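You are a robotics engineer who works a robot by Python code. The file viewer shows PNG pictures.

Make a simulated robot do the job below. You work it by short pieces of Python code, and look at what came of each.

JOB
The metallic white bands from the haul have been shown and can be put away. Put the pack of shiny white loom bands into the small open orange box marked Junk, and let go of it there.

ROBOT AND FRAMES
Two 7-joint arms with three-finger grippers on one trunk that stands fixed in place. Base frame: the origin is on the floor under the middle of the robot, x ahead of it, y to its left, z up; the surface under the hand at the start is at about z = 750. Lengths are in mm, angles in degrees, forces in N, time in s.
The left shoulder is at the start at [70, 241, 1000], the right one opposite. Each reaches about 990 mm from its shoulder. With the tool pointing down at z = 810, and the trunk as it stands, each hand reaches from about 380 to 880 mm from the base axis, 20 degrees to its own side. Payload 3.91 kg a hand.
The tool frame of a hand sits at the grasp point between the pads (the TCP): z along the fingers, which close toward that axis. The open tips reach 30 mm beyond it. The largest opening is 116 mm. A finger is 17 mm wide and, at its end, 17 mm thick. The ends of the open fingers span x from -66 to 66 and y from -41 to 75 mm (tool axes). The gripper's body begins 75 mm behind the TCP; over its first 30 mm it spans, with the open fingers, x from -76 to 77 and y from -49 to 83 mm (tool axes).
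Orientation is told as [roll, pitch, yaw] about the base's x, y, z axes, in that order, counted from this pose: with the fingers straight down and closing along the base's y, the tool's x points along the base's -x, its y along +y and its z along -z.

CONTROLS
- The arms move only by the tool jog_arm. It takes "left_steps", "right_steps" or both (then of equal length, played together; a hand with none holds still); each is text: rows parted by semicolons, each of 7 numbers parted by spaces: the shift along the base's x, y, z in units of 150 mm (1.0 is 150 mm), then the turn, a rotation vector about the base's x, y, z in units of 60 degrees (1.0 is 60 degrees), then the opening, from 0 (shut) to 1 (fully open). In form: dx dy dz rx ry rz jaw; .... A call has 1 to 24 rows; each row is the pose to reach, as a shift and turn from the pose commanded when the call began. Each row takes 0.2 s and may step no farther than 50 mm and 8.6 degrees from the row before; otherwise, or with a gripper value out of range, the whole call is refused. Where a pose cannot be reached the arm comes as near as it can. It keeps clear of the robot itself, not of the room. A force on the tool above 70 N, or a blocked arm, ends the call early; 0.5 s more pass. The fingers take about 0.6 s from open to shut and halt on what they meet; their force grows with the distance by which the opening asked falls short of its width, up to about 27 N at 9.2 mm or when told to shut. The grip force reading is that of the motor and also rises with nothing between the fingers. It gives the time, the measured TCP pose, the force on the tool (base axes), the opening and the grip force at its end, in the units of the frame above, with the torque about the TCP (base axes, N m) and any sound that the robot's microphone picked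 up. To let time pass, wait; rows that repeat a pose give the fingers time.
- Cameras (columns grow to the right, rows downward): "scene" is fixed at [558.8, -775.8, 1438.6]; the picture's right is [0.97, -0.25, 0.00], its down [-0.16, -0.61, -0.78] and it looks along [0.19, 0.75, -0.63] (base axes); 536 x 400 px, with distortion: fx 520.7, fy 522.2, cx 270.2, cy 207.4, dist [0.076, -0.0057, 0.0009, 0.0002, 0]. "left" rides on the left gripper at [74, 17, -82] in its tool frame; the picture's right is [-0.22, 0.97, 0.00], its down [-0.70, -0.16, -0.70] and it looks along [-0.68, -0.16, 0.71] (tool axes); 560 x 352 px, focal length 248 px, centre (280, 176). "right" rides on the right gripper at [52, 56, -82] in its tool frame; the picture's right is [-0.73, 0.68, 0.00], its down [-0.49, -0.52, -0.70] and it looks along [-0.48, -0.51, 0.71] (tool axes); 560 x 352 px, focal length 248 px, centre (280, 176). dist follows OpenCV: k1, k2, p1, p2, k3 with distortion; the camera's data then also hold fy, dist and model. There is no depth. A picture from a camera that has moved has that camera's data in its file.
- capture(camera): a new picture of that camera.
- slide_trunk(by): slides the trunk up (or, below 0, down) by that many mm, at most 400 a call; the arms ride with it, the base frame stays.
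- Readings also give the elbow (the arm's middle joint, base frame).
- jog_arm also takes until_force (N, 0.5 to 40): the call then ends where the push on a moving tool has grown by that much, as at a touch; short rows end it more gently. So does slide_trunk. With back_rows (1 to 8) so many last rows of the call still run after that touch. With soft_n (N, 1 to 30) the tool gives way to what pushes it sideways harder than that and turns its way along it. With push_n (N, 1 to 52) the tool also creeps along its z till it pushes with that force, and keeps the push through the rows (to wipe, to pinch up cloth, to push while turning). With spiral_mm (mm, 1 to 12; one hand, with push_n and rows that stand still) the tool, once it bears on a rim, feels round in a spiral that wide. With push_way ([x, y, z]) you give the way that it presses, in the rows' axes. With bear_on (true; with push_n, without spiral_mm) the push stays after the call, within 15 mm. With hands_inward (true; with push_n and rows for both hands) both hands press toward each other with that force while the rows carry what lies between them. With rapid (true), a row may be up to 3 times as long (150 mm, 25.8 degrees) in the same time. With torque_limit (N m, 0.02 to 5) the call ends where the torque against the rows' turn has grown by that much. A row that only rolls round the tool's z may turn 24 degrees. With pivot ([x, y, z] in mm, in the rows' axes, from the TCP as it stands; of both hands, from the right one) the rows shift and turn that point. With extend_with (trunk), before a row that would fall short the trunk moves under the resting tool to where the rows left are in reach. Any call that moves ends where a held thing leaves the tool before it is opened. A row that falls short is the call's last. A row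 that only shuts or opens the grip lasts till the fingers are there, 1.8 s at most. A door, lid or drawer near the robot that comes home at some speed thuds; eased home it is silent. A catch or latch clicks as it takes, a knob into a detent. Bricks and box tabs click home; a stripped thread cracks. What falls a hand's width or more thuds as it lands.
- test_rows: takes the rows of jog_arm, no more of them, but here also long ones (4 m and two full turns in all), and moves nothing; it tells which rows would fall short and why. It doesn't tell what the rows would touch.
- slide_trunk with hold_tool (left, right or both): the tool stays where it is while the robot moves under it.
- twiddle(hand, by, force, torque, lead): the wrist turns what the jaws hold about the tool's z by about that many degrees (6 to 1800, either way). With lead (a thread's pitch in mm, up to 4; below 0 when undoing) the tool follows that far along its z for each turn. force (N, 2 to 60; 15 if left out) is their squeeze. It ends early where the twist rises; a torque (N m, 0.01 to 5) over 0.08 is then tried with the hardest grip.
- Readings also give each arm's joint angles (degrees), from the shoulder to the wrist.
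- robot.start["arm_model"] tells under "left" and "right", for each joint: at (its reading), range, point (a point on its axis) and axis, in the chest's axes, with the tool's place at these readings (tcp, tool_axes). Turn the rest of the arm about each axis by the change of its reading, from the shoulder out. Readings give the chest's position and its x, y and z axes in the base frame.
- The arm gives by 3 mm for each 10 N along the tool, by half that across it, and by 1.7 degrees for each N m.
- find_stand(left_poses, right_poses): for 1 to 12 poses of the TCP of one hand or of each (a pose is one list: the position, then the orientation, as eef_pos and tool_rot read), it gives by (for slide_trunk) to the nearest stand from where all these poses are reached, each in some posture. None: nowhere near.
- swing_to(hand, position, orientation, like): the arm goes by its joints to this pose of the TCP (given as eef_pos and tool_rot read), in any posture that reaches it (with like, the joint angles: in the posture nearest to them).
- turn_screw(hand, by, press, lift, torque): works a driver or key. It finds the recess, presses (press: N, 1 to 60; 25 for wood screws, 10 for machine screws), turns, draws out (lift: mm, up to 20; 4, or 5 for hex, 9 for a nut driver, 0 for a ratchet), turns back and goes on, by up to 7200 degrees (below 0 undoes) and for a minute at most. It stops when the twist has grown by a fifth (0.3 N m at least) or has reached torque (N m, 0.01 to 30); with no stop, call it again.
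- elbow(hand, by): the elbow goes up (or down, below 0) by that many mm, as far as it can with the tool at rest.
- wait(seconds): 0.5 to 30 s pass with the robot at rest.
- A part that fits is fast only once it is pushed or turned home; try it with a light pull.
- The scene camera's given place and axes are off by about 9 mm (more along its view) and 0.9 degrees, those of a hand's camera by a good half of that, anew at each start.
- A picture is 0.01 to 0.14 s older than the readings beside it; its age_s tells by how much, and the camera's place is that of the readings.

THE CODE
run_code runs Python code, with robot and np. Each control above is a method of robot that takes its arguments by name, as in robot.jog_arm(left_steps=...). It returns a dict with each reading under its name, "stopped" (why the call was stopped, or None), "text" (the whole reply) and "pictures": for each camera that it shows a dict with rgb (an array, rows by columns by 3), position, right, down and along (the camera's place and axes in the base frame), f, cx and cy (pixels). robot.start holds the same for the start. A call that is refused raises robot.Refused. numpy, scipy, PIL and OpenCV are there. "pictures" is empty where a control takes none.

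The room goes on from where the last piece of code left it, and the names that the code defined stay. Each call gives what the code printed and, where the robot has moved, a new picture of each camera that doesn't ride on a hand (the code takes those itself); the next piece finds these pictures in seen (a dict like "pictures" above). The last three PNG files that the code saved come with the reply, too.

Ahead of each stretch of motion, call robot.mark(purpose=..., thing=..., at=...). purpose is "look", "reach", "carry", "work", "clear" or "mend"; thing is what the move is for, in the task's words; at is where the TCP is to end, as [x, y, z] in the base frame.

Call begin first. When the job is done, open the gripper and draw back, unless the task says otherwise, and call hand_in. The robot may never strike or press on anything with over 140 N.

Request:
begin()

```text
The code runs in /workdir/runs/start0.
t: 0.0
left_eef_pos: [708.1, 50.4, 1038.8]
left_tool_rot: [0.1, 0.1, 0.1]
left_force: [1.4, 0.2, -1.0]
left_wrist_torque: [0.04, -0.01, 0.0]
left_gripper_width: 116.0
left_grip_force: 0.0
left_joint angles: [137.5, -5.1, 24.6, 51.1, 20.8, -106.2, 55.9]
left_elbow: [339.1, 192.3, 1251.6]
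right_eef_pos: [495.6, -324.8, 1078.9]
right_tool_rot: [0.1, 0.0, 0.0]
right_force: [-0.5, 0.7, -0.1]
right_wrist_torque: [-0.02, 0.01, 0.03]
right_gripper_width: 115.9
right_grip_force: 0.0
right_joint angles: [170.2, 46.0, 30.4, 102.2, -6.6, -114.5, 67.6]
right_elbow: [142.7, -494.9, 1259.4]
trunk travel left (down, up): [-537.0, 303.0]
chest position: [3.6, -2.0, 1000.1]
chest axes: [[1.0, 0.0, -0.0039], [0.0, 1.0, 0.0014], [0.0039, -0.0014, 1.0]]
at 0 s; pictures: scene
```

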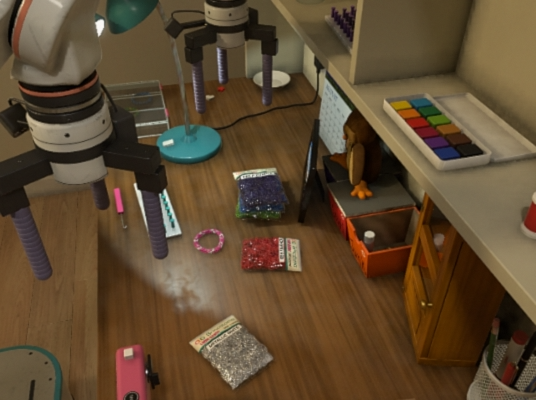

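```python
from PIL import Image
import cv2
print(robot.start.keys())
P={}
for c in ['scene','left','right']:
    r=robot.capture(camera=c)
    p=r['pictures'][c]; P[c]=p
    print(c,{k:v for k,v in p.items() if k!='rgb'})
    im=Image.fromarray(p['rgb']); im.resize((im.width*2,im.height*2),Image.LANCZOS).save(f'{c}0.png')
print(robot.start['arm_model'])
```

```text
dict_keys(['stopped', 'text', 't', 'left_eef_pos', 'left_tool_rot', 'left_force', 'left_wrist_torque', 'left_gripper_width', 'left_grip_force', 'left_joint angles', 'left_elbow', 'right_eef_pos', 'right_tool_rot', 'right_force', 'right_wrist_torque', 'right_gripper_width', 'right_grip_force', 'right_joint angles', 'right_elbow', 'trunk travel left (down, up)', 'chest position', 'chest axes', 'pictures', 'arm_model'])
scene {'position': array([ 558.8, -775.8, 1438.6]), 'right': array([ 0.9681, -0.2506,  0.    ]), 'down': array([-0.1583, -0.6114, -0.7753]), 'along': array([ 0.1943,  0.7506, -0.6316]), 'f': 520.7, 'cx': 270.2, 'cy': 207.4, 'fy': 522.2, 'dist': array([ 0.076 , -0.0057,  0.0009,  0.0002,  0.    ]), 'model': 'radial', 'age_s': 0.107}
left {'position': array([ 636.2,   70.3, 1120.6]), 'right': array([0.2246, 0.9744, 0.0011]), 'down': array([ 0.6958, -0.1612,  0.7   ]), 'along': array([ 0.6822, -0.1565, -0.7143]), 'f': 247.5, 'cx': 280.0, 'cy': 176.0, 'age_s': 0.048}
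right {'position': array([ 444.9, -268.6, 1161.5]), 'right': array([7.329e-01, 6.804e-01, 7.000e-04]), 'down': array([ 0.4862, -0.5243,  0.6991]), 'along': array([ 0.4761, -0.512 , -0.715 ]), 'f': 247.5, 'cx': 280.0, 'cy': 176.0, 'age_s': 0.032}
{'left': {'at': [137.46, -5.14, 24.57, 51.06, 20.84, -106.17, 55.91], 'range': [[-66.0, 170.0], [-23.0, 147.0], [-147.0, 147.0], [2.0, 144.0], [-164.0, 164.0], [-164.0, 164.0], [-172.0, 172.0]], 'point': [[66.1, 166.5, 0.4], [66.1, 242.4, 0.3], [140.6, 232.6, 82.1], [335.4, 196.1, 252.1], [454.5, 155.1, 279.5], [699.7, 54.8, 270.5], [700.1, 54.7, 215.5]], 'axis': [[0.0, -1.0, 0.0014], [-0.7394, 0.001, 0.6732], [-0.6705, 0.0886, -0.7366], [0.3623, 0.9055, -0.2209], [-0.925, 0.3785, 0.0342], [-0.7206, -0.4844, 0.4961], [-0.0069, 0.0019, 1.0]], 'slides': [False, False, False, False, False, False, False], 'tcp': [701.3, 54.4, 45.5], 'tool_axes': [[-1.0, 0.0, -0.0069], [0.0, 1.0, -0.0019], [0.0069, -0.0019, -1.0]]}, 'right': {'at': [170.18, 46.01, 30.4, 102.15, -6.61, -114.49, 67.58], 'range': [[-66.0, 170.0], [-23.0, 147.0], [-147.0, 147.0], [2.0, 144.0], [-164.0, 164.0], [-164.0, 164.0], [-172.0, 172.0]], 'point': [[66.1, -163.7, 0.9], [66.1, -239.6, 1.0], [79.0, -319.4, 77.1], [138.6, -494.1, 261.8], [256.6, -452.7, 293.2], [486.3, -321.5, 310.6], [486.7, -321.6, 255.6]], 'axis': [[0.0, -1.0, 0.0014], [0.986, -0.0002, -0.1667], [0.1158, -0.7185, 0.6858], [-0.3955, 0.6, 0.6954], [0.8664, 0.4951, 0.0655], [0.8039, -0.3311, -0.4942], [0.0067, -0.0019, -1.0]], 'slides': [False, False, False, False, False, False, False], 'tcp': [487.8, -321.9, 85.6], 'tool_axes': [[-1.0, -0.0001, -0.0067], [-0.0001, 1.0, -0.0019], [0.0067, -0.0019, -1.0]]}}
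at 0 s; pictures: scene0.png, left0.png, right0.png
```

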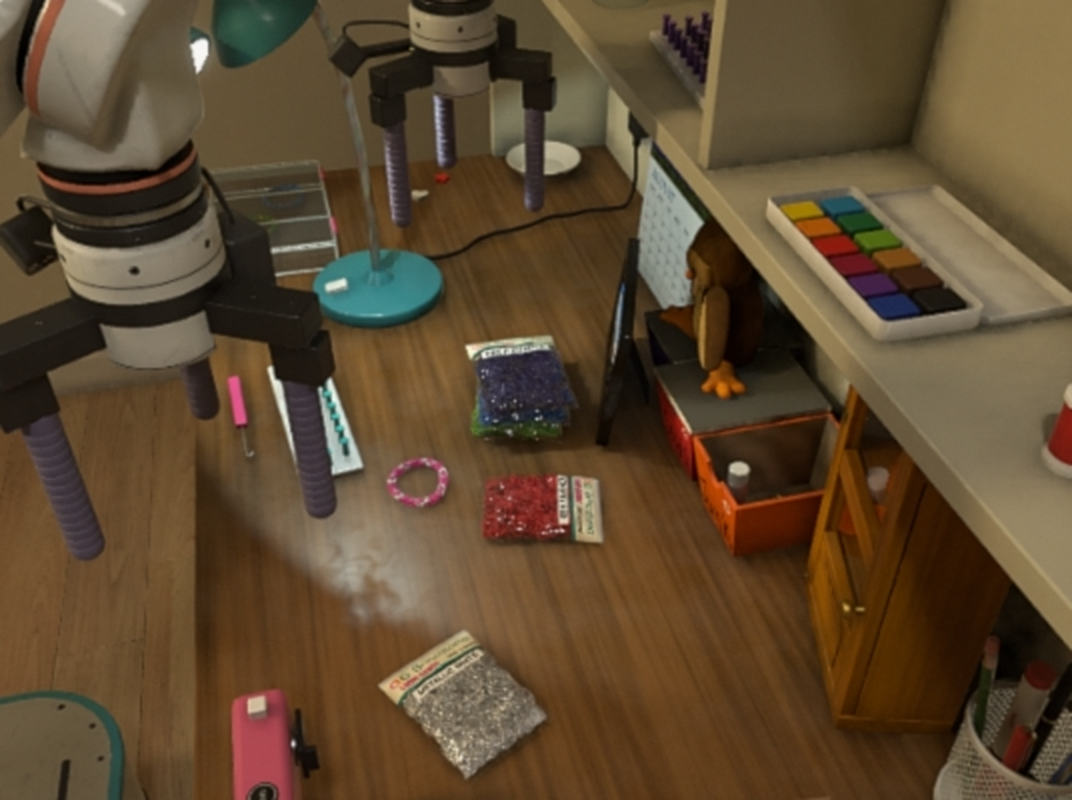

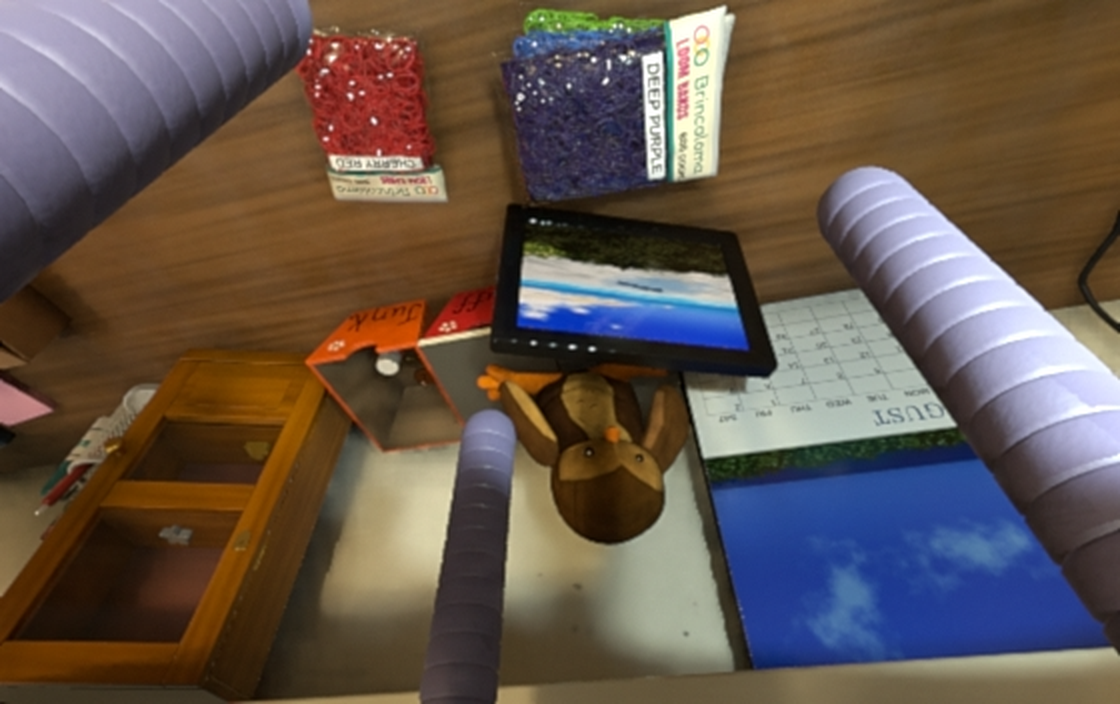

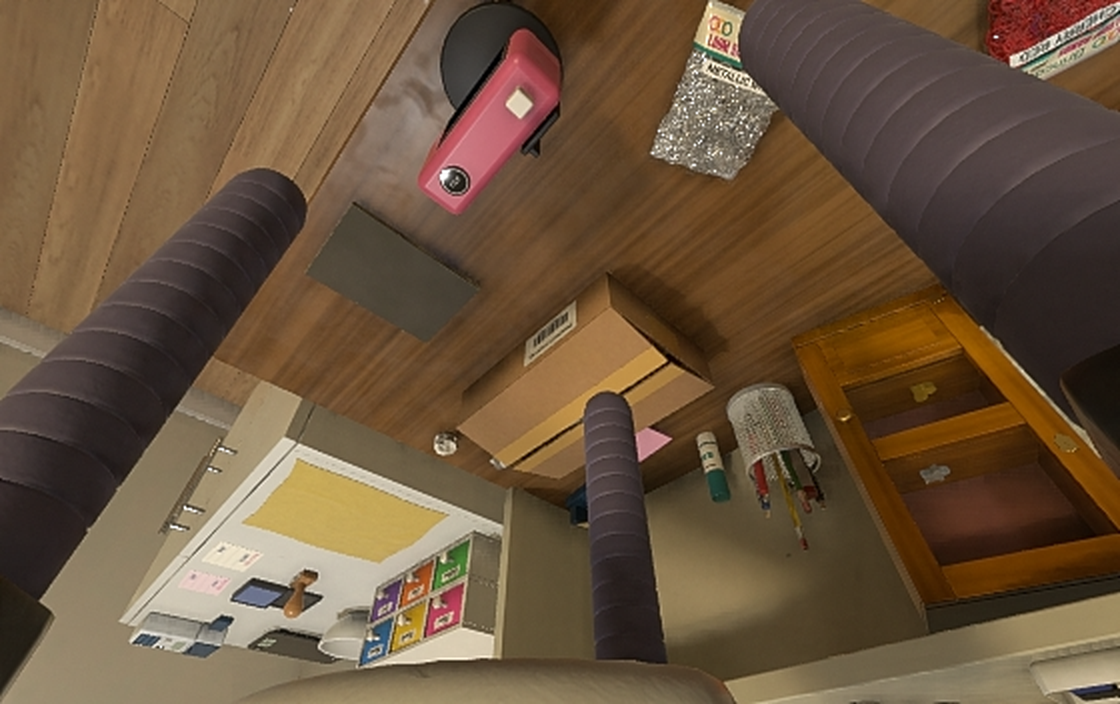

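```python
def ray(p,u,v):
    fx=p['f']; fy=p.get('fy',fx)
    if 'dist' in p:
        K=np.array([[fx,0,p['cx']],[0,fy,p['cy']],[0,0,1.]])
        x,y=cv2.undistortPoints(np.array([[[u,v]]],float),K,np.array(p['dist'],float))[0,0]
    else:
        x,y=(u-p['cx'])/fx,(v-p['cy'])/fy
    d=np.array(p['right'])*x+np.array(p['down'])*y+np.array(p['along'])
    return np.array(p['position'],float),d/np.linalg.norm(d)
def onz(p,u,v,z=750):
    o,d=ray(p,u,v); return o+d*(z-o[2])/d[2]
def proj(p,X):
    X=np.atleast_2d(np.array(X,float))-p['position']
    c=np.stack([X@p['right'],X@p['down'],X@p['along']],1)
    fx=p['f']; fy=p.get('fy',fx)
    K=np.array([[fx,0,p['cx']],[0,fy,p['cy']],[0,0,1.]])
    return cv2.projectPoints(c,np.zeros(3),np.zeros(3),K,np.array(p.get('dist',np.zeros(5)),float))[0][:,0]
def tri(*obs):
    A=np.zeros((3,3));b=np.zeros(3);rs=[]
    for p,u,v in obs:
        o,d=ray(p,u,v);M=np.eye(3)-np.outer(d,d);A+=M;b+=M@o;rs.append((o,M))
    X=np.linalg.solve(A,b)
    return X.round(1),[round(float(np.linalg.norm(M@(X-o))),1) for o,M in rs]
from PIL import ImageDraw
def zoom(p,box,s,name,step=10,gamma=1.0):
    a=(255*(p['rgb']/255.)**gamma).astype(np.uint8)
    im=Image.fromarray(a).crop(box); im=im.resize((im.width*s,im.height*s),Image.BICUBIC)
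    d=ImageDraw.Draw(im)
    for u in range((box[0]//step+1)*step,box[2],step):
        x=(u-box[0]+.5)*s; d.line([x,0,x,8],fill='yellow'); d.text((x+2,8),str(u),fill='yellow')
        for v in range((box[1]//step+1)*step,box[3],step):
            y=(v-box[1]+.5)*s; d.ellipse([x-1,y-1,x+1,y+1],fill='cyan')
    for v in range((box[1]//step+1)*step,box[3],step):
        y=(v-box[1]+.5)*s; d.line([0,y,8,y],fill='yellow'); d.text((10,y-5),str(v),fill='yellow')
    im.save(name)
zoom(P['scene'],(315,170,445,300),8,'a.png',gamma=.75)
zoom(P['left'],(135,130,265,240),8,'b.png',gamma=.75)
zoom(P['scene'],(175,300,290,400),8,'c.png')
```

```text
at 0 s; pictures: a.png, b.png, c.png
```

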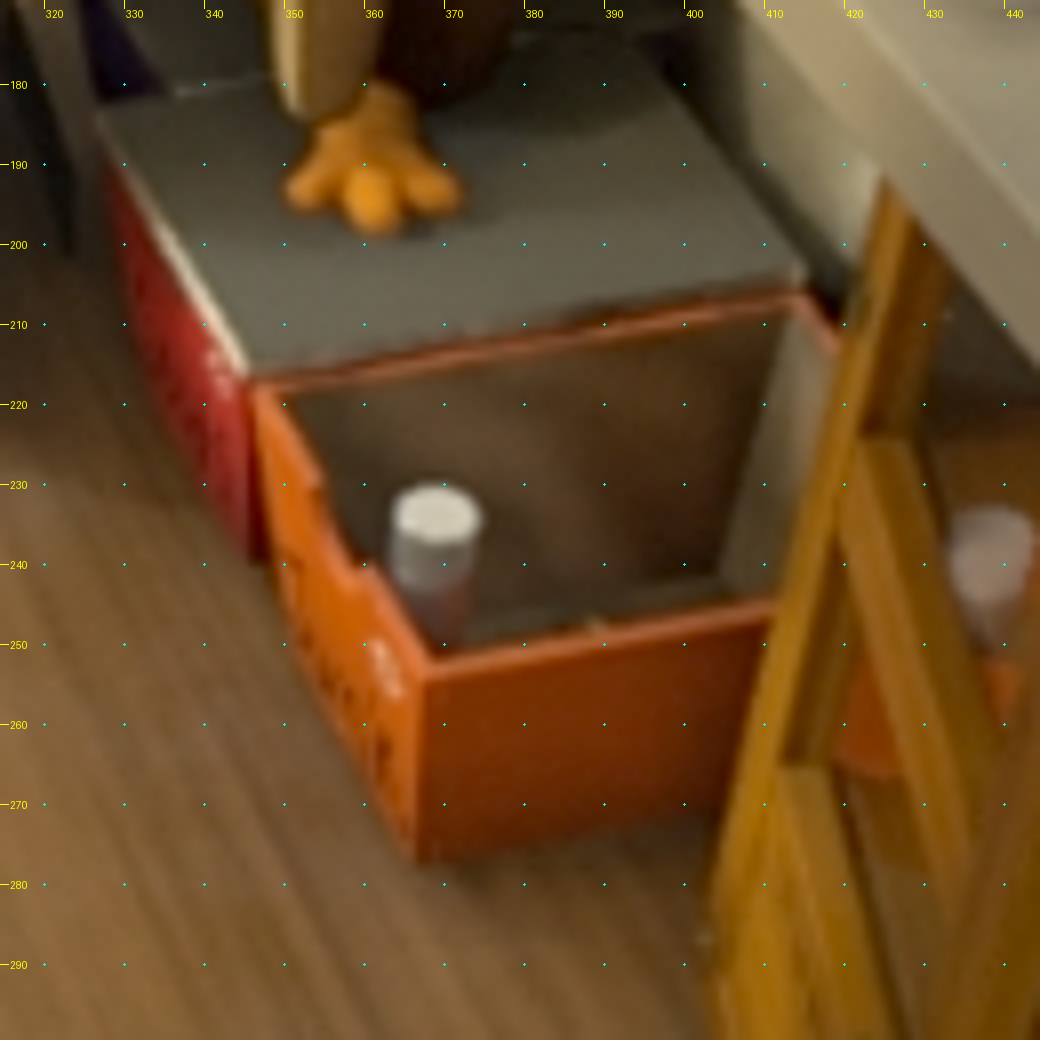

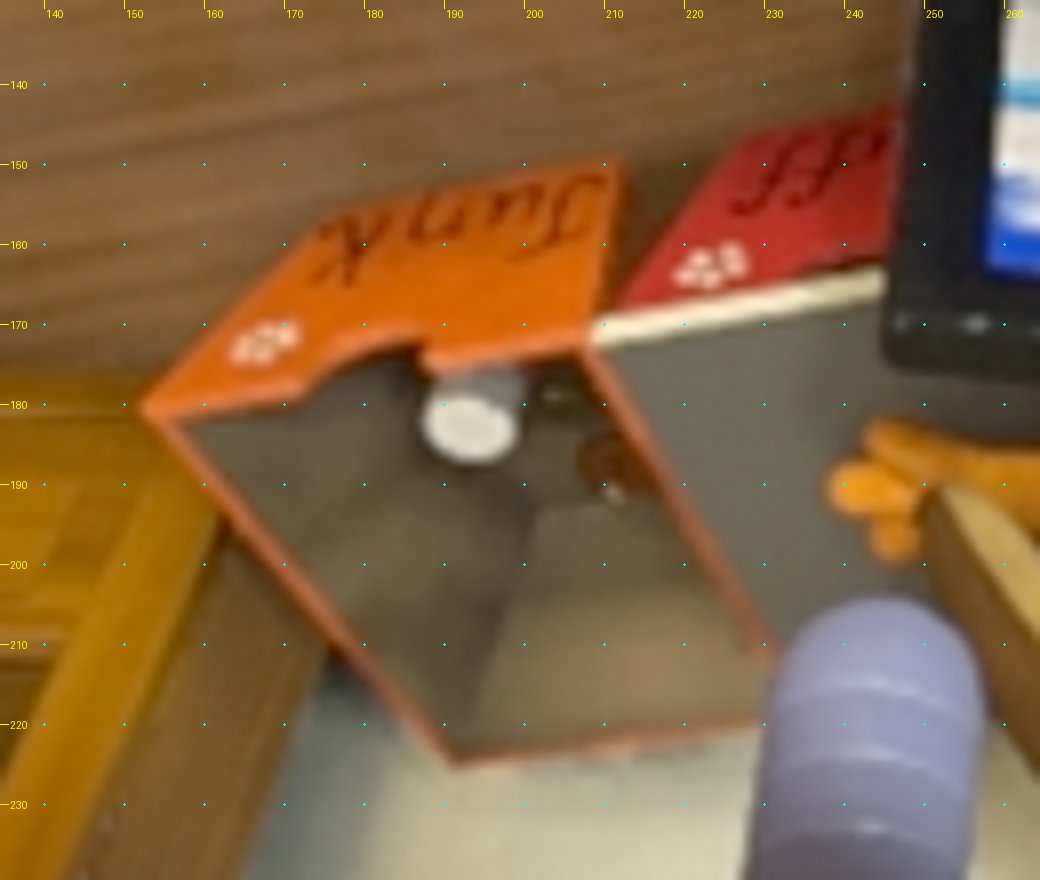

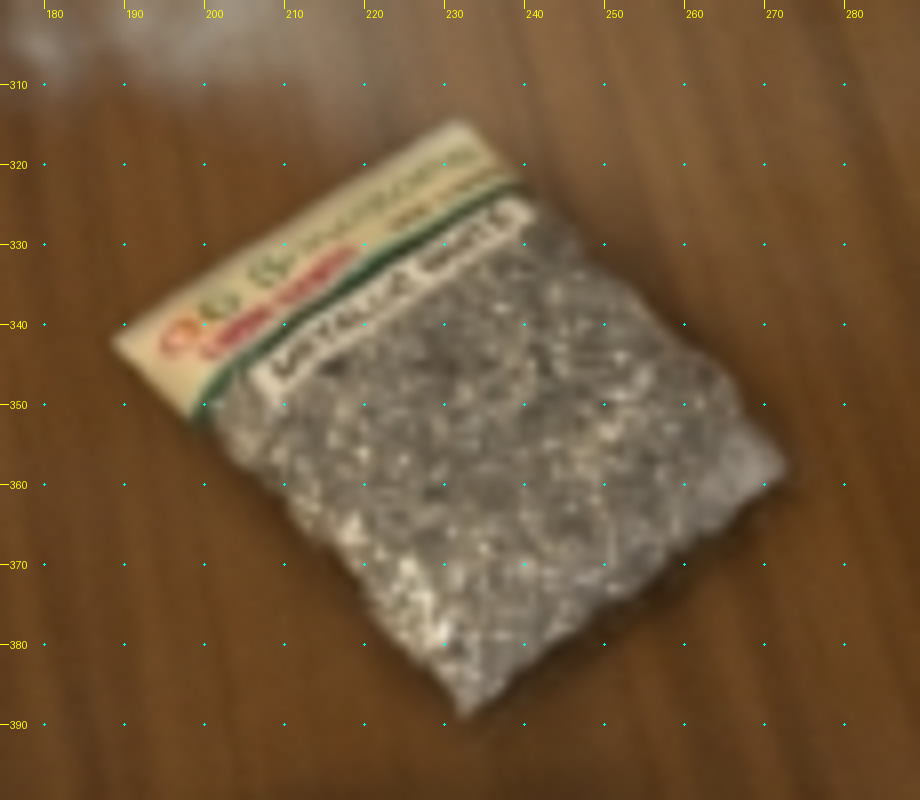

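```python
S,L,R=P['scene'],P['left'],P['right']
print('box top front right',tri((S,367.5,253),(L,152.5,180.5)))
print('box top front left',tri((S,346,217.5),(L,208.5,171.5)))
print('box bot front right',tri((S,366.5,277.5),(L,176,156)), onz(S,366.5,277.5),onz(L,176,156))
print('box bot front left',tri((S,348.5,241),(L,212,149)), onz(L,212,149))
print('bottle top',tri((S,369,234),(L,193,183)))
for z in (815,820,825,830):
    print(z,'back left',onz(S,414.5,206,z).round(),'back right',onz(L,191,225.5,z).round(), 'FR',onz(S,367.5,253,z).round(),onz(L,152.5,180.5,z).round(),'FL',onz(S,346,217.5,z).round(),onz(L,208.5,171.5,z).round())
for uv in [(188.5,342),(232,314),(273,358),(232.5,389.5),(199,353),(240,323)]:
    print(uv,onz(S,*uv,755).round())
zoom(R,(310,0,420,100),8,'a.png')
zoom(R,(380,120,560,352),4,'b.png',step=20,gamma=.7)
zoom(L,(0,150,280,352),4,'c.png',step=20,gamma=.7)
```

```text
box top front right (array([ 876.2, -205.5,  827.1]), [1.6, 1.6])
box top front left (array([ 877.8, -106.1,  824.6]), [3.5, 3.5])
box bot front right (array([ 888.5, -193.5,  752.1]), [1.4, 1.4]) [ 887.950262   -192.52231471  750.        ] [ 891.61616968 -195.36086039  750.        ]
box bot front left (array([ 882. , -112.1,  766.4]), [1.6, 1.6]) [ 891.36103728 -120.22215067  750.        ]
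bottle top (array([ 905.1, -149.6,  815.9]), [3.2, 3.2])
815 back left [1016.  -99.  815.] back right [1030. -216.  815.] FR [ 881. -195.  815.] [ 888. -218.  815.] FL [879. -98. 815.] [ 890. -112.  815.]
820 back left [1012. -104.  820.] back right [1024. -212.  820.] FR [ 878. -200.  820.] [ 884. -213.  820.] FL [ 876. -104.  820.] [ 886. -110.  820.]
825 back left [1009. -110.  825.] back right [1017. -207.  825.] FR [ 876. -205.  825.] [ 880. -208.  825.] FL [ 874. -109.  825.] [ 882. -107.  825.]
830 back left [1005. -115.  830.] back right [1011. -202.  830.] FR [ 873. -209.  830.] [ 876. -203.  830.] FL [ 871. -115.  830.] [ 878. -104.  830.]
(188.5, 342) [ 561. -254.  755.]
(232, 314) [ 638. -217.  755.]
(273, 358) [ 682. -316.  755.]
(232.5, 389.5) [ 612. -352.  755.]
(199, 353) [ 574. -279.  755.]
(240, 323) [ 647. -239.  755.]
at 0 s; pictures: a.png, b.png, c.png
```

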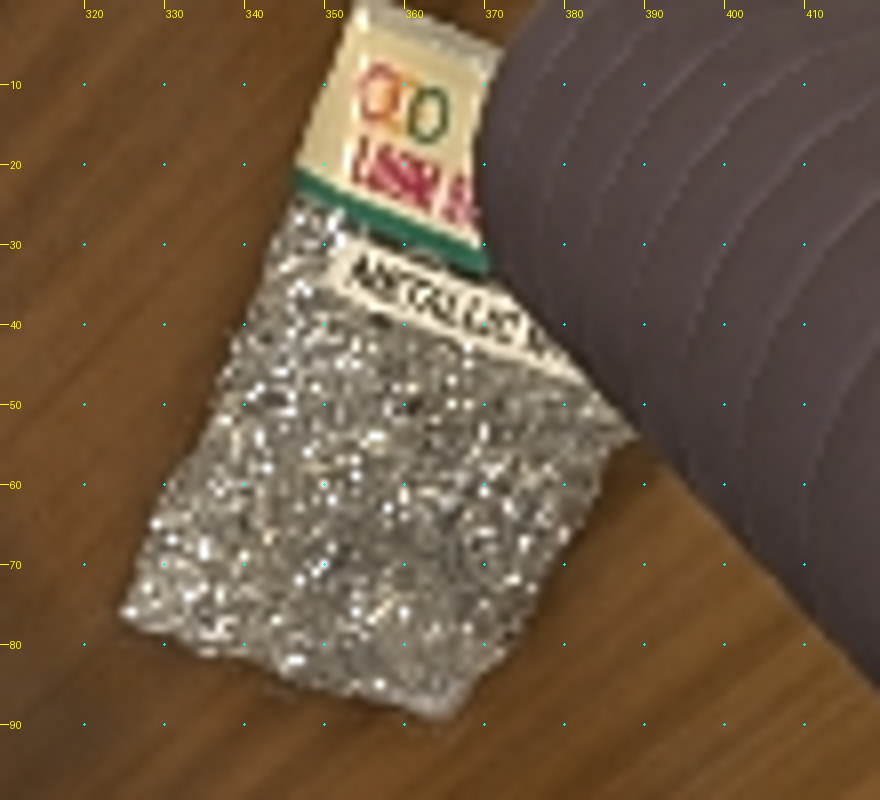

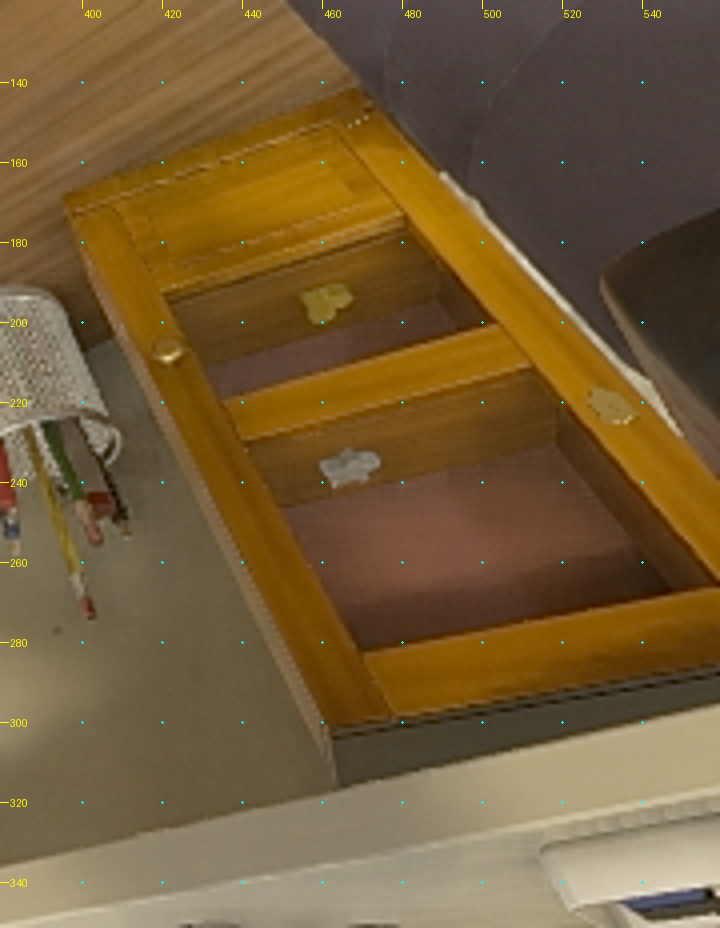

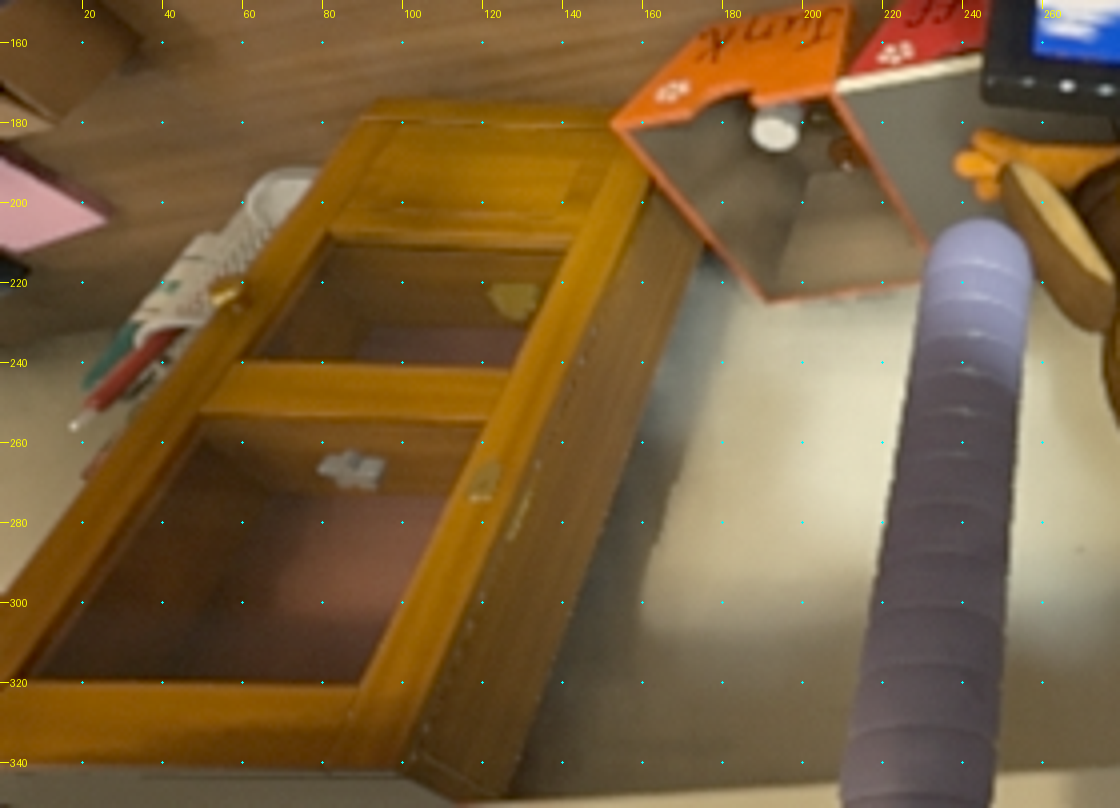

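```python
print('pack corners',tri((S,232.5,389.5),(R,324.5,76.5)),tri((S,273,358),(R,365.5,89.5)),tri((S,199,353),(R,346,23)))
for uv in [(324.5,76.5),(365.5,89.5),(346,23),(354,0)]: print(onz(R,*uv,755).round())
print('cab bottom right front',tri((S,418,363),(R,395.5,168),(L,93,174)))
print('cab knob',tri((S,424,304),(R,421.5,207),(L,56,222)))
print('cab bottom left front',onz(S,403.5,288),onz(R,469,141))
# cabinet top left front in L
o,d=ray(L,100,342)
for x in (880,890,900,910,920,930): print(x,(o+d*(x-o[0])/d[0]).round())
o,d=ray(R,461.5,303)
for x in (880,890,900): print(x,(o+d*(x-o[0])/d[0]).round())
zoom(S,(260,0,536,400),3,'a.png',step=20,gamma=.8)
zoom(L,(220,80,560,352),3,'b.png',step=20,gamma=.8)
zoom(R,(330,270,560,352),5,'c.png',step=20,gamma=.8)
```

```text
pack corners (array([ 615.1, -344.2,  744.7]), [2.4, 2.4]) (array([ 685. , -309.7,  747.1]), [1.5, 1.5]) (array([ 576.5, -271.8,  747.6]), [2.3, 2.3])
[ 613. -342.  755.]
[ 682. -308.  755.]
[ 576. -271.  755.]
[ 562. -247.  755.]
cab bottom right front (array([ 891.1, -373.7,  755. ]), [3.7, 7.2, 5.1])
cab knob (array([ 883.9, -361.3,  877.6]), [3.9, 7.1, 5.8])
cab bottom left front [ 940.68265849 -231.39723167  750.        ] [ 934.15652414 -227.25328415  750.        ]
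880 [ 880. -170. 1060.]
890 [ 890. -180. 1057.]
900 [ 900. -190. 1055.]
910 [ 910. -200. 1052.]
920 [ 920. -210. 1050.]
930 [ 930. -220. 1047.]
880 [ 880. -366. 1039.]
890 [ 890. -368. 1036.]
900 [ 900. -370. 1033.]
at 0 s; pictures: a.png, b.png, c.png
```

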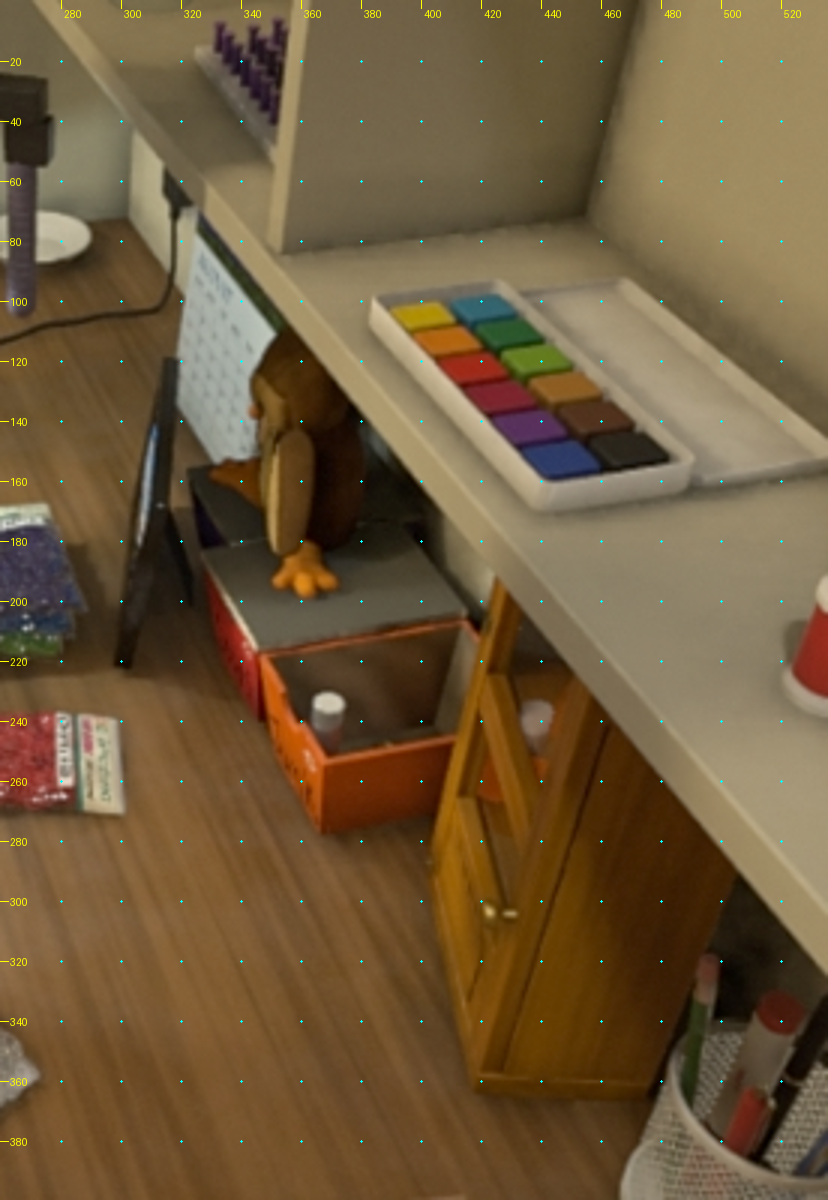

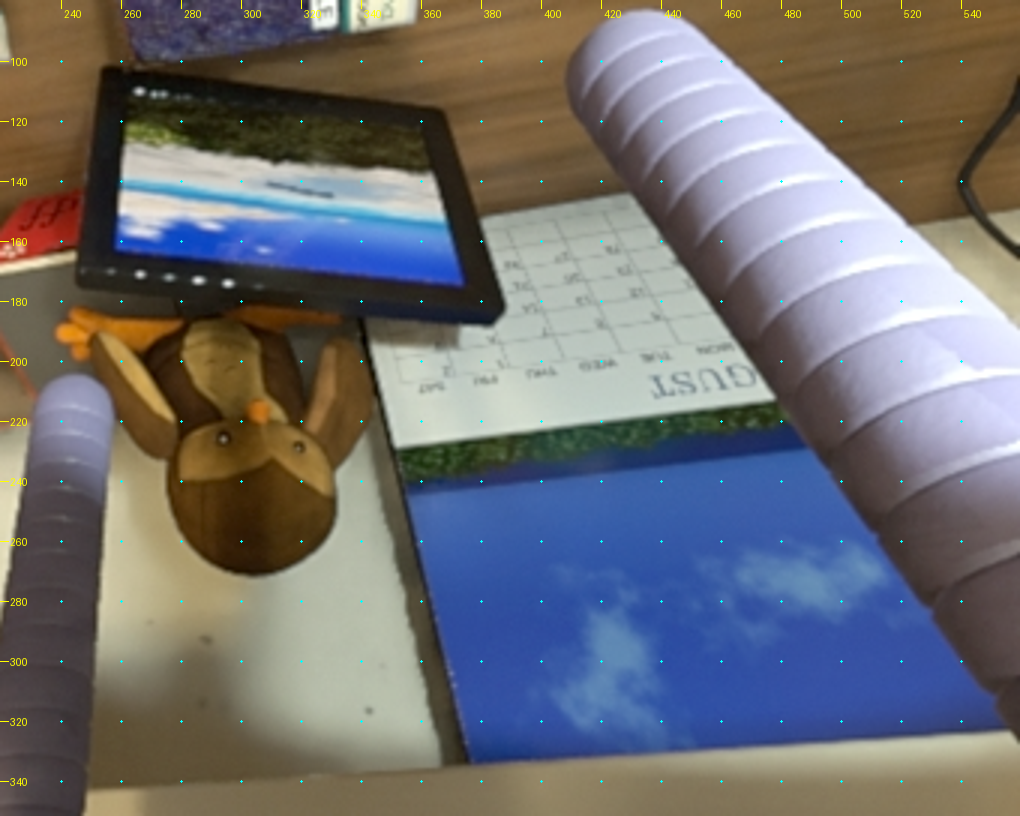

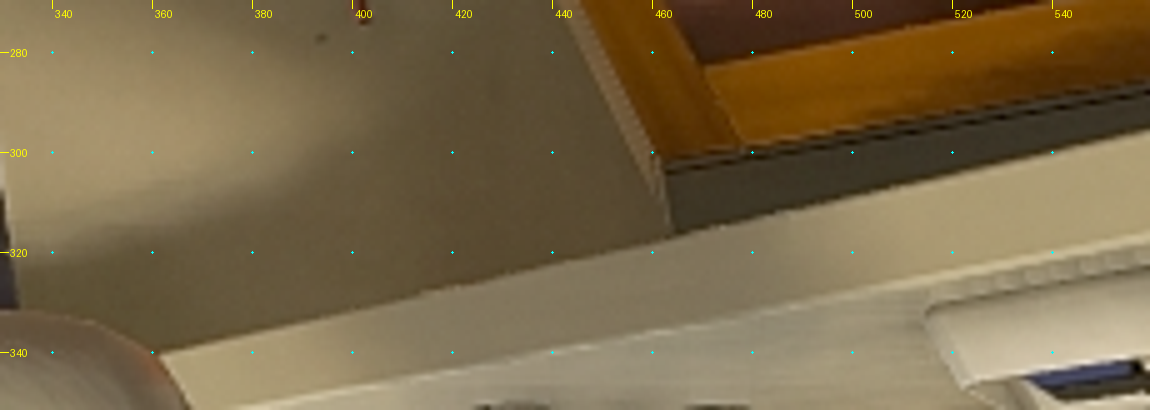

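```python
def plane(p,a,b):
    o,d1=ray(p,*a);_,d2=ray(p,*b);n=np.cross(d1,d2);n/=np.linalg.norm(n);return n,n@o
pl=[plane(S,(353,110),(503,288)),plane(L,(248,342),(556,323)),plane(R,(362,340.5),(559,295.5))]
for y in (-400,-150,100):
    for idx in ([0,1],[0,2],[0,1,2]):
        A=np.array([[pl[i][0][0],pl[i][0][2]] for i in idx]);b=np.array([pl[i][1]-pl[i][0][1]*y for i in idx])
        print(y,idx,np.linalg.lstsq(A,b,rcond=None)[0].round())
print('frame bottom right',tri((S,299,222),(L,254,102)))
print('frame top left',tri((S,316,119),(L,386,186)))
print('frame top right',tri((S,311,177),(L,246,173)))
print('foot',tri((S,361,196),(L,241,190)))
print('wing',tri((S,354,183),(L,252,191)))
print('beak',tri((S,344,137),(L,306,217)))
print('pink button',tri((S,128.5,353),(R,259.5,51.5)))
print(onz(R,305,136),onz(R,230,197))
print('lamp base',onz(S,190,143,765))
```

```text
-400 [0, 1] [ 845. 1076.]
-400 [0, 2] [ 856. 1062.]
-400 [0, 1, 2] [ 850. 1069.]
-150 [0, 1] [ 838. 1077.]
-150 [0, 2] [ 851. 1061.]
-150 [0, 1, 2] [ 844. 1069.]
100 [0, 1] [ 832. 1078.]
100 [0, 2] [ 846. 1060.]
100 [0, 1, 2] [ 838. 1069.]
frame bottom right (array([817. , -14.6, 748.1]), [0.8, 0.8])
frame top left (array([904. , 154.3, 884.8]), [6.4, 6.4])
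frame top right (array([839.7, -27.2, 874.6]), [11.6, 11.6])
foot (array([922.4, -64.6, 834.4]), [3.4, 3.4])
wing (array([915.4, -41.3, 848.8]), [2.5, 2.5])
beak (array([922.4,  40.2, 904.7]), [6.2, 6.2])
pink button (array([ 488. , -348.4,  883.2]), [1.5, 1.5])
[ 679.27651043 -446.80440781  750.        ] [ 676.61459831 -704.01655957  750.        ]
lamp base [640.52079295 309.97501443 765.        ]
at 0 s; pictures: none, as the robot has not moved
```

```python
from scipy.spatial.transform import Rotation as Rot, Slerp
from scipy.optimize import least_squares
R0=np.diag([-1.,1,-1])
def Rtool(rpy): return Rot.from_euler('xyz',rpy,degrees=True).as_matrix()@R0
def rpy_of(Rm): return Rot.from_matrix(Rm@R0).as_euler('xyz',degrees=True)
def fingers(pos,Rm,w=116,z=21.5):
    r=w/2+8.5
    return [np.array(pos)+Rm@np.array([r*np.cos(a),r*np.sin(a),z]) for a in np.radians([90,210,330])]
def overlay(p,name,segs=(),balls=(),s=2,box=None,gamma=.8):
    a=(255*(p['rgb']/255.)**gamma).astype(np.uint8)
    im=Image.fromarray(a); box=box or (0,0,im.width,im.height); im=im.crop(box); im=im.resize((im.width*s,im.height*s),Image.BICUBIC); d=ImageDraw.Draw(im)
    f=lambda X:[tuple(q) for q in (proj(p,X)-np.array(box[:2])+.5)*s]
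    for X in segs: d.line(f(X),fill='lime')
    for c,r in balls:
        v=c-p['position'];D=np.linalg.norm(v);v=v/D
        if v@p['along']<.2: continue
        e1=np.cross(v,[.3,.2,1]);e1/=np.linalg.norm(e1);e2=np.cross(v,e1)
        d.line(f([c+r*(np.cos(t)*e1+np.sin(t)*e2) for t in np.linspace(0,6.284,30)]),fill='red')
    im.save(name)
st=robot.start
fr=fingers(st['right_eef_pos'],Rtool(st['right_tool_rot']));fl=fingers(st['left_eef_pos'],Rtool(st['left_tool_rot']))
overlay(S,'a.png',balls=[(c,8.5) for c in fr+fl],s=4,box=(0,0,300,300))
overlay(R,'b.png',balls=[(c,8.5) for c in fr])
overlay(L,'c.png',balls=[(c,8.5) for c in fl])
print('wall',onz(S,303,73),onz(S,318,103),onz(L,559,151),onz(L,520,155))
for th in (20,25,30,35):
    Rm=Rot.from_euler('y',-(90-th),degrees=True).as_matrix()@Rtool([0,0,-90])
    print(th,Rm.round(2).tolist(),rpy_of(Rm).round(1))
    print(robot.find_stand(right_poses=[[605,-247,783,0,0,26],[975,-157,877]+list(rpy_of(Rm))])['text'])
```

```text
wall [1028.82025704  642.10951668  750.        ] [1012.62036261  450.3820453   750.        ] [1045.25907543  523.37842085  750.        ] [1039.57487345  455.01311174  750.        ]
20 [[-0.0, 0.34, 0.94], [1.0, 0.0, 0.0], [-0.0, 0.94, -0.34]] [ 70.  -0. -90.]
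by: 0.0
25 [[-0.0, 0.42, 0.91], [1.0, 0.0, 0.0], [-0.0, 0.91, -0.42]] [ 65.  -0. -90.]
by: 0.0
30 [[-0.0, 0.5, 0.87], [1.0, 0.0, 0.0], [-0.0, 0.87, -0.5]] [ 60.  -0. -90.]
by: 0.0
35 [[-0.0, 0.57, 0.82], [1.0, 0.0, 0.0], [-0.0, 0.82, -0.57]] [ 55.   0. -90.]
by: None
at 0 s; pictures: scene, a.png, b.png, c.png
```

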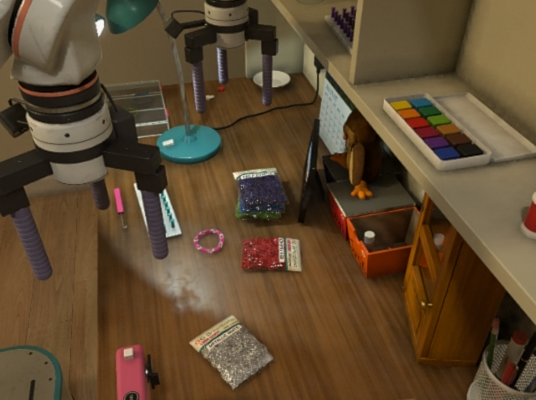

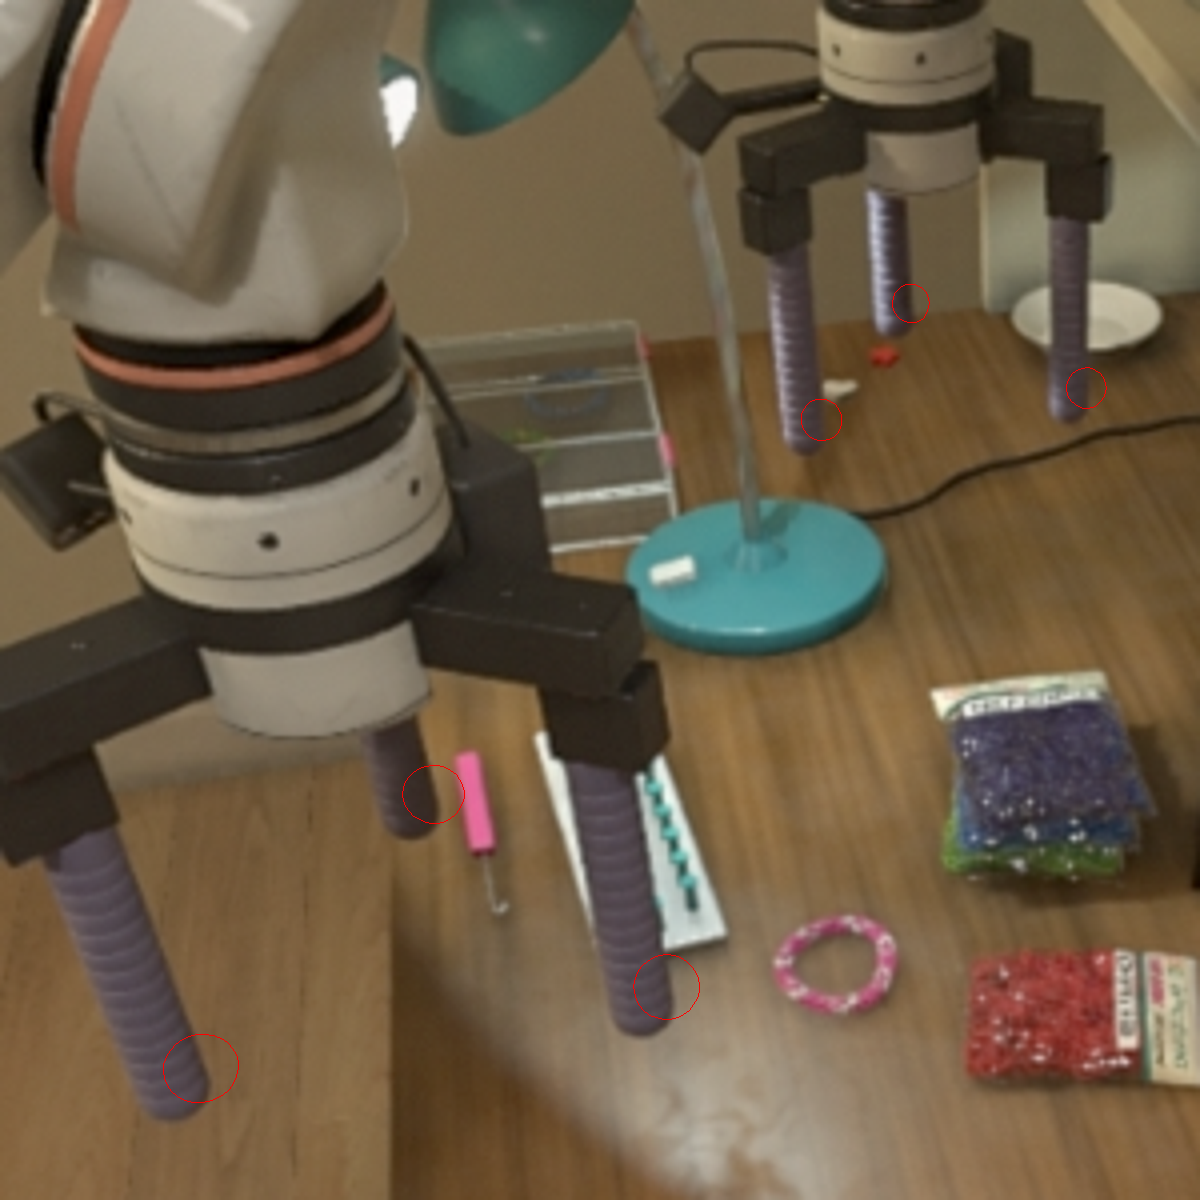

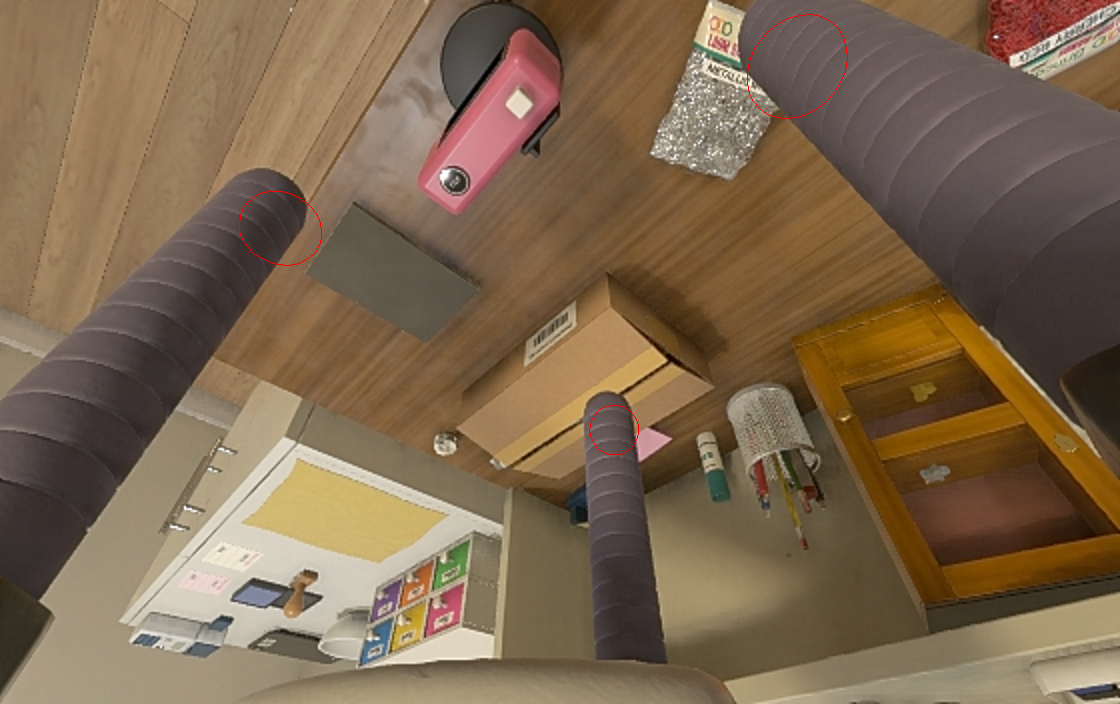

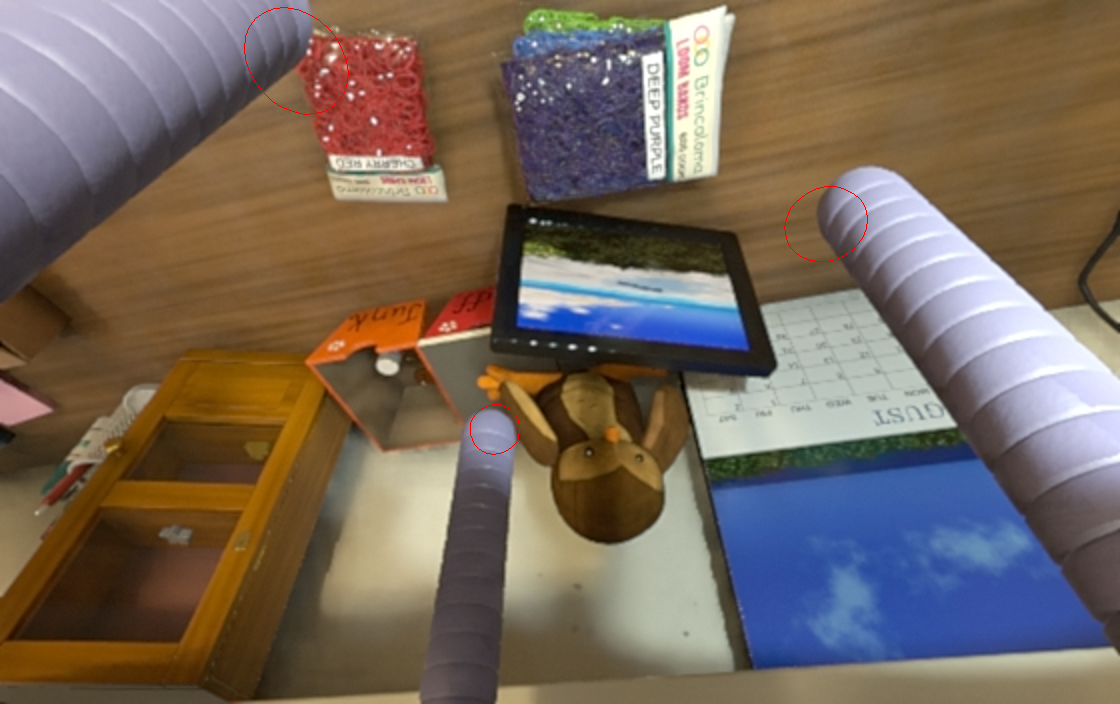

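```python
def corr(p,c):
    # c: shift (cam axes, mm), rotvec (cam axes, deg)
    M=np.stack([p['right'],p['down'],p['along']],1)
    q=dict(p); q['position']=p['position']+M@c[:3]
    M2=M@Rot.from_rotvec(c[3:6],degrees=True).as_matrix()
    q['right'],q['down'],q['along']=M2.T
    return q
V={'S':(S,0),'L':(L,1),'R':(R,2)}
tracks={
 'boxFR':[('S',367.5,253),('L',152.5,180.5)],
 'boxFL':[('S',346,217.5),('L',208.5,171.5)],
 'boxbFR':[('S',366.5,277.5),('L',176,156)],
 'bottle':[('S',369,234),('L',193,183)],
 'p1':[('S',232.5,389.5),('R',324.5,76.5)],
 'p2':[('S',273,358),('R',365.5,89.5)],
 'p3':[('S',199,353),('R',346,23)],
 'cabBR':[('S',418,363),('R',395.5,168),('L',93,174)],
 'knob':[('S',423,304),('R',421.5,207),('L',56,222)],
 'frameBR':[('S',299,222),('L',254,102)],
}
zoom(S,(230,225,315,285),8,'a.png');zoom(L,(140,5,235,110),7,'b.png');zoom(R,(480,0,560,50),9,'c.png')
```

```text
at 0 s; pictures: a.png, b.png, c.png
```

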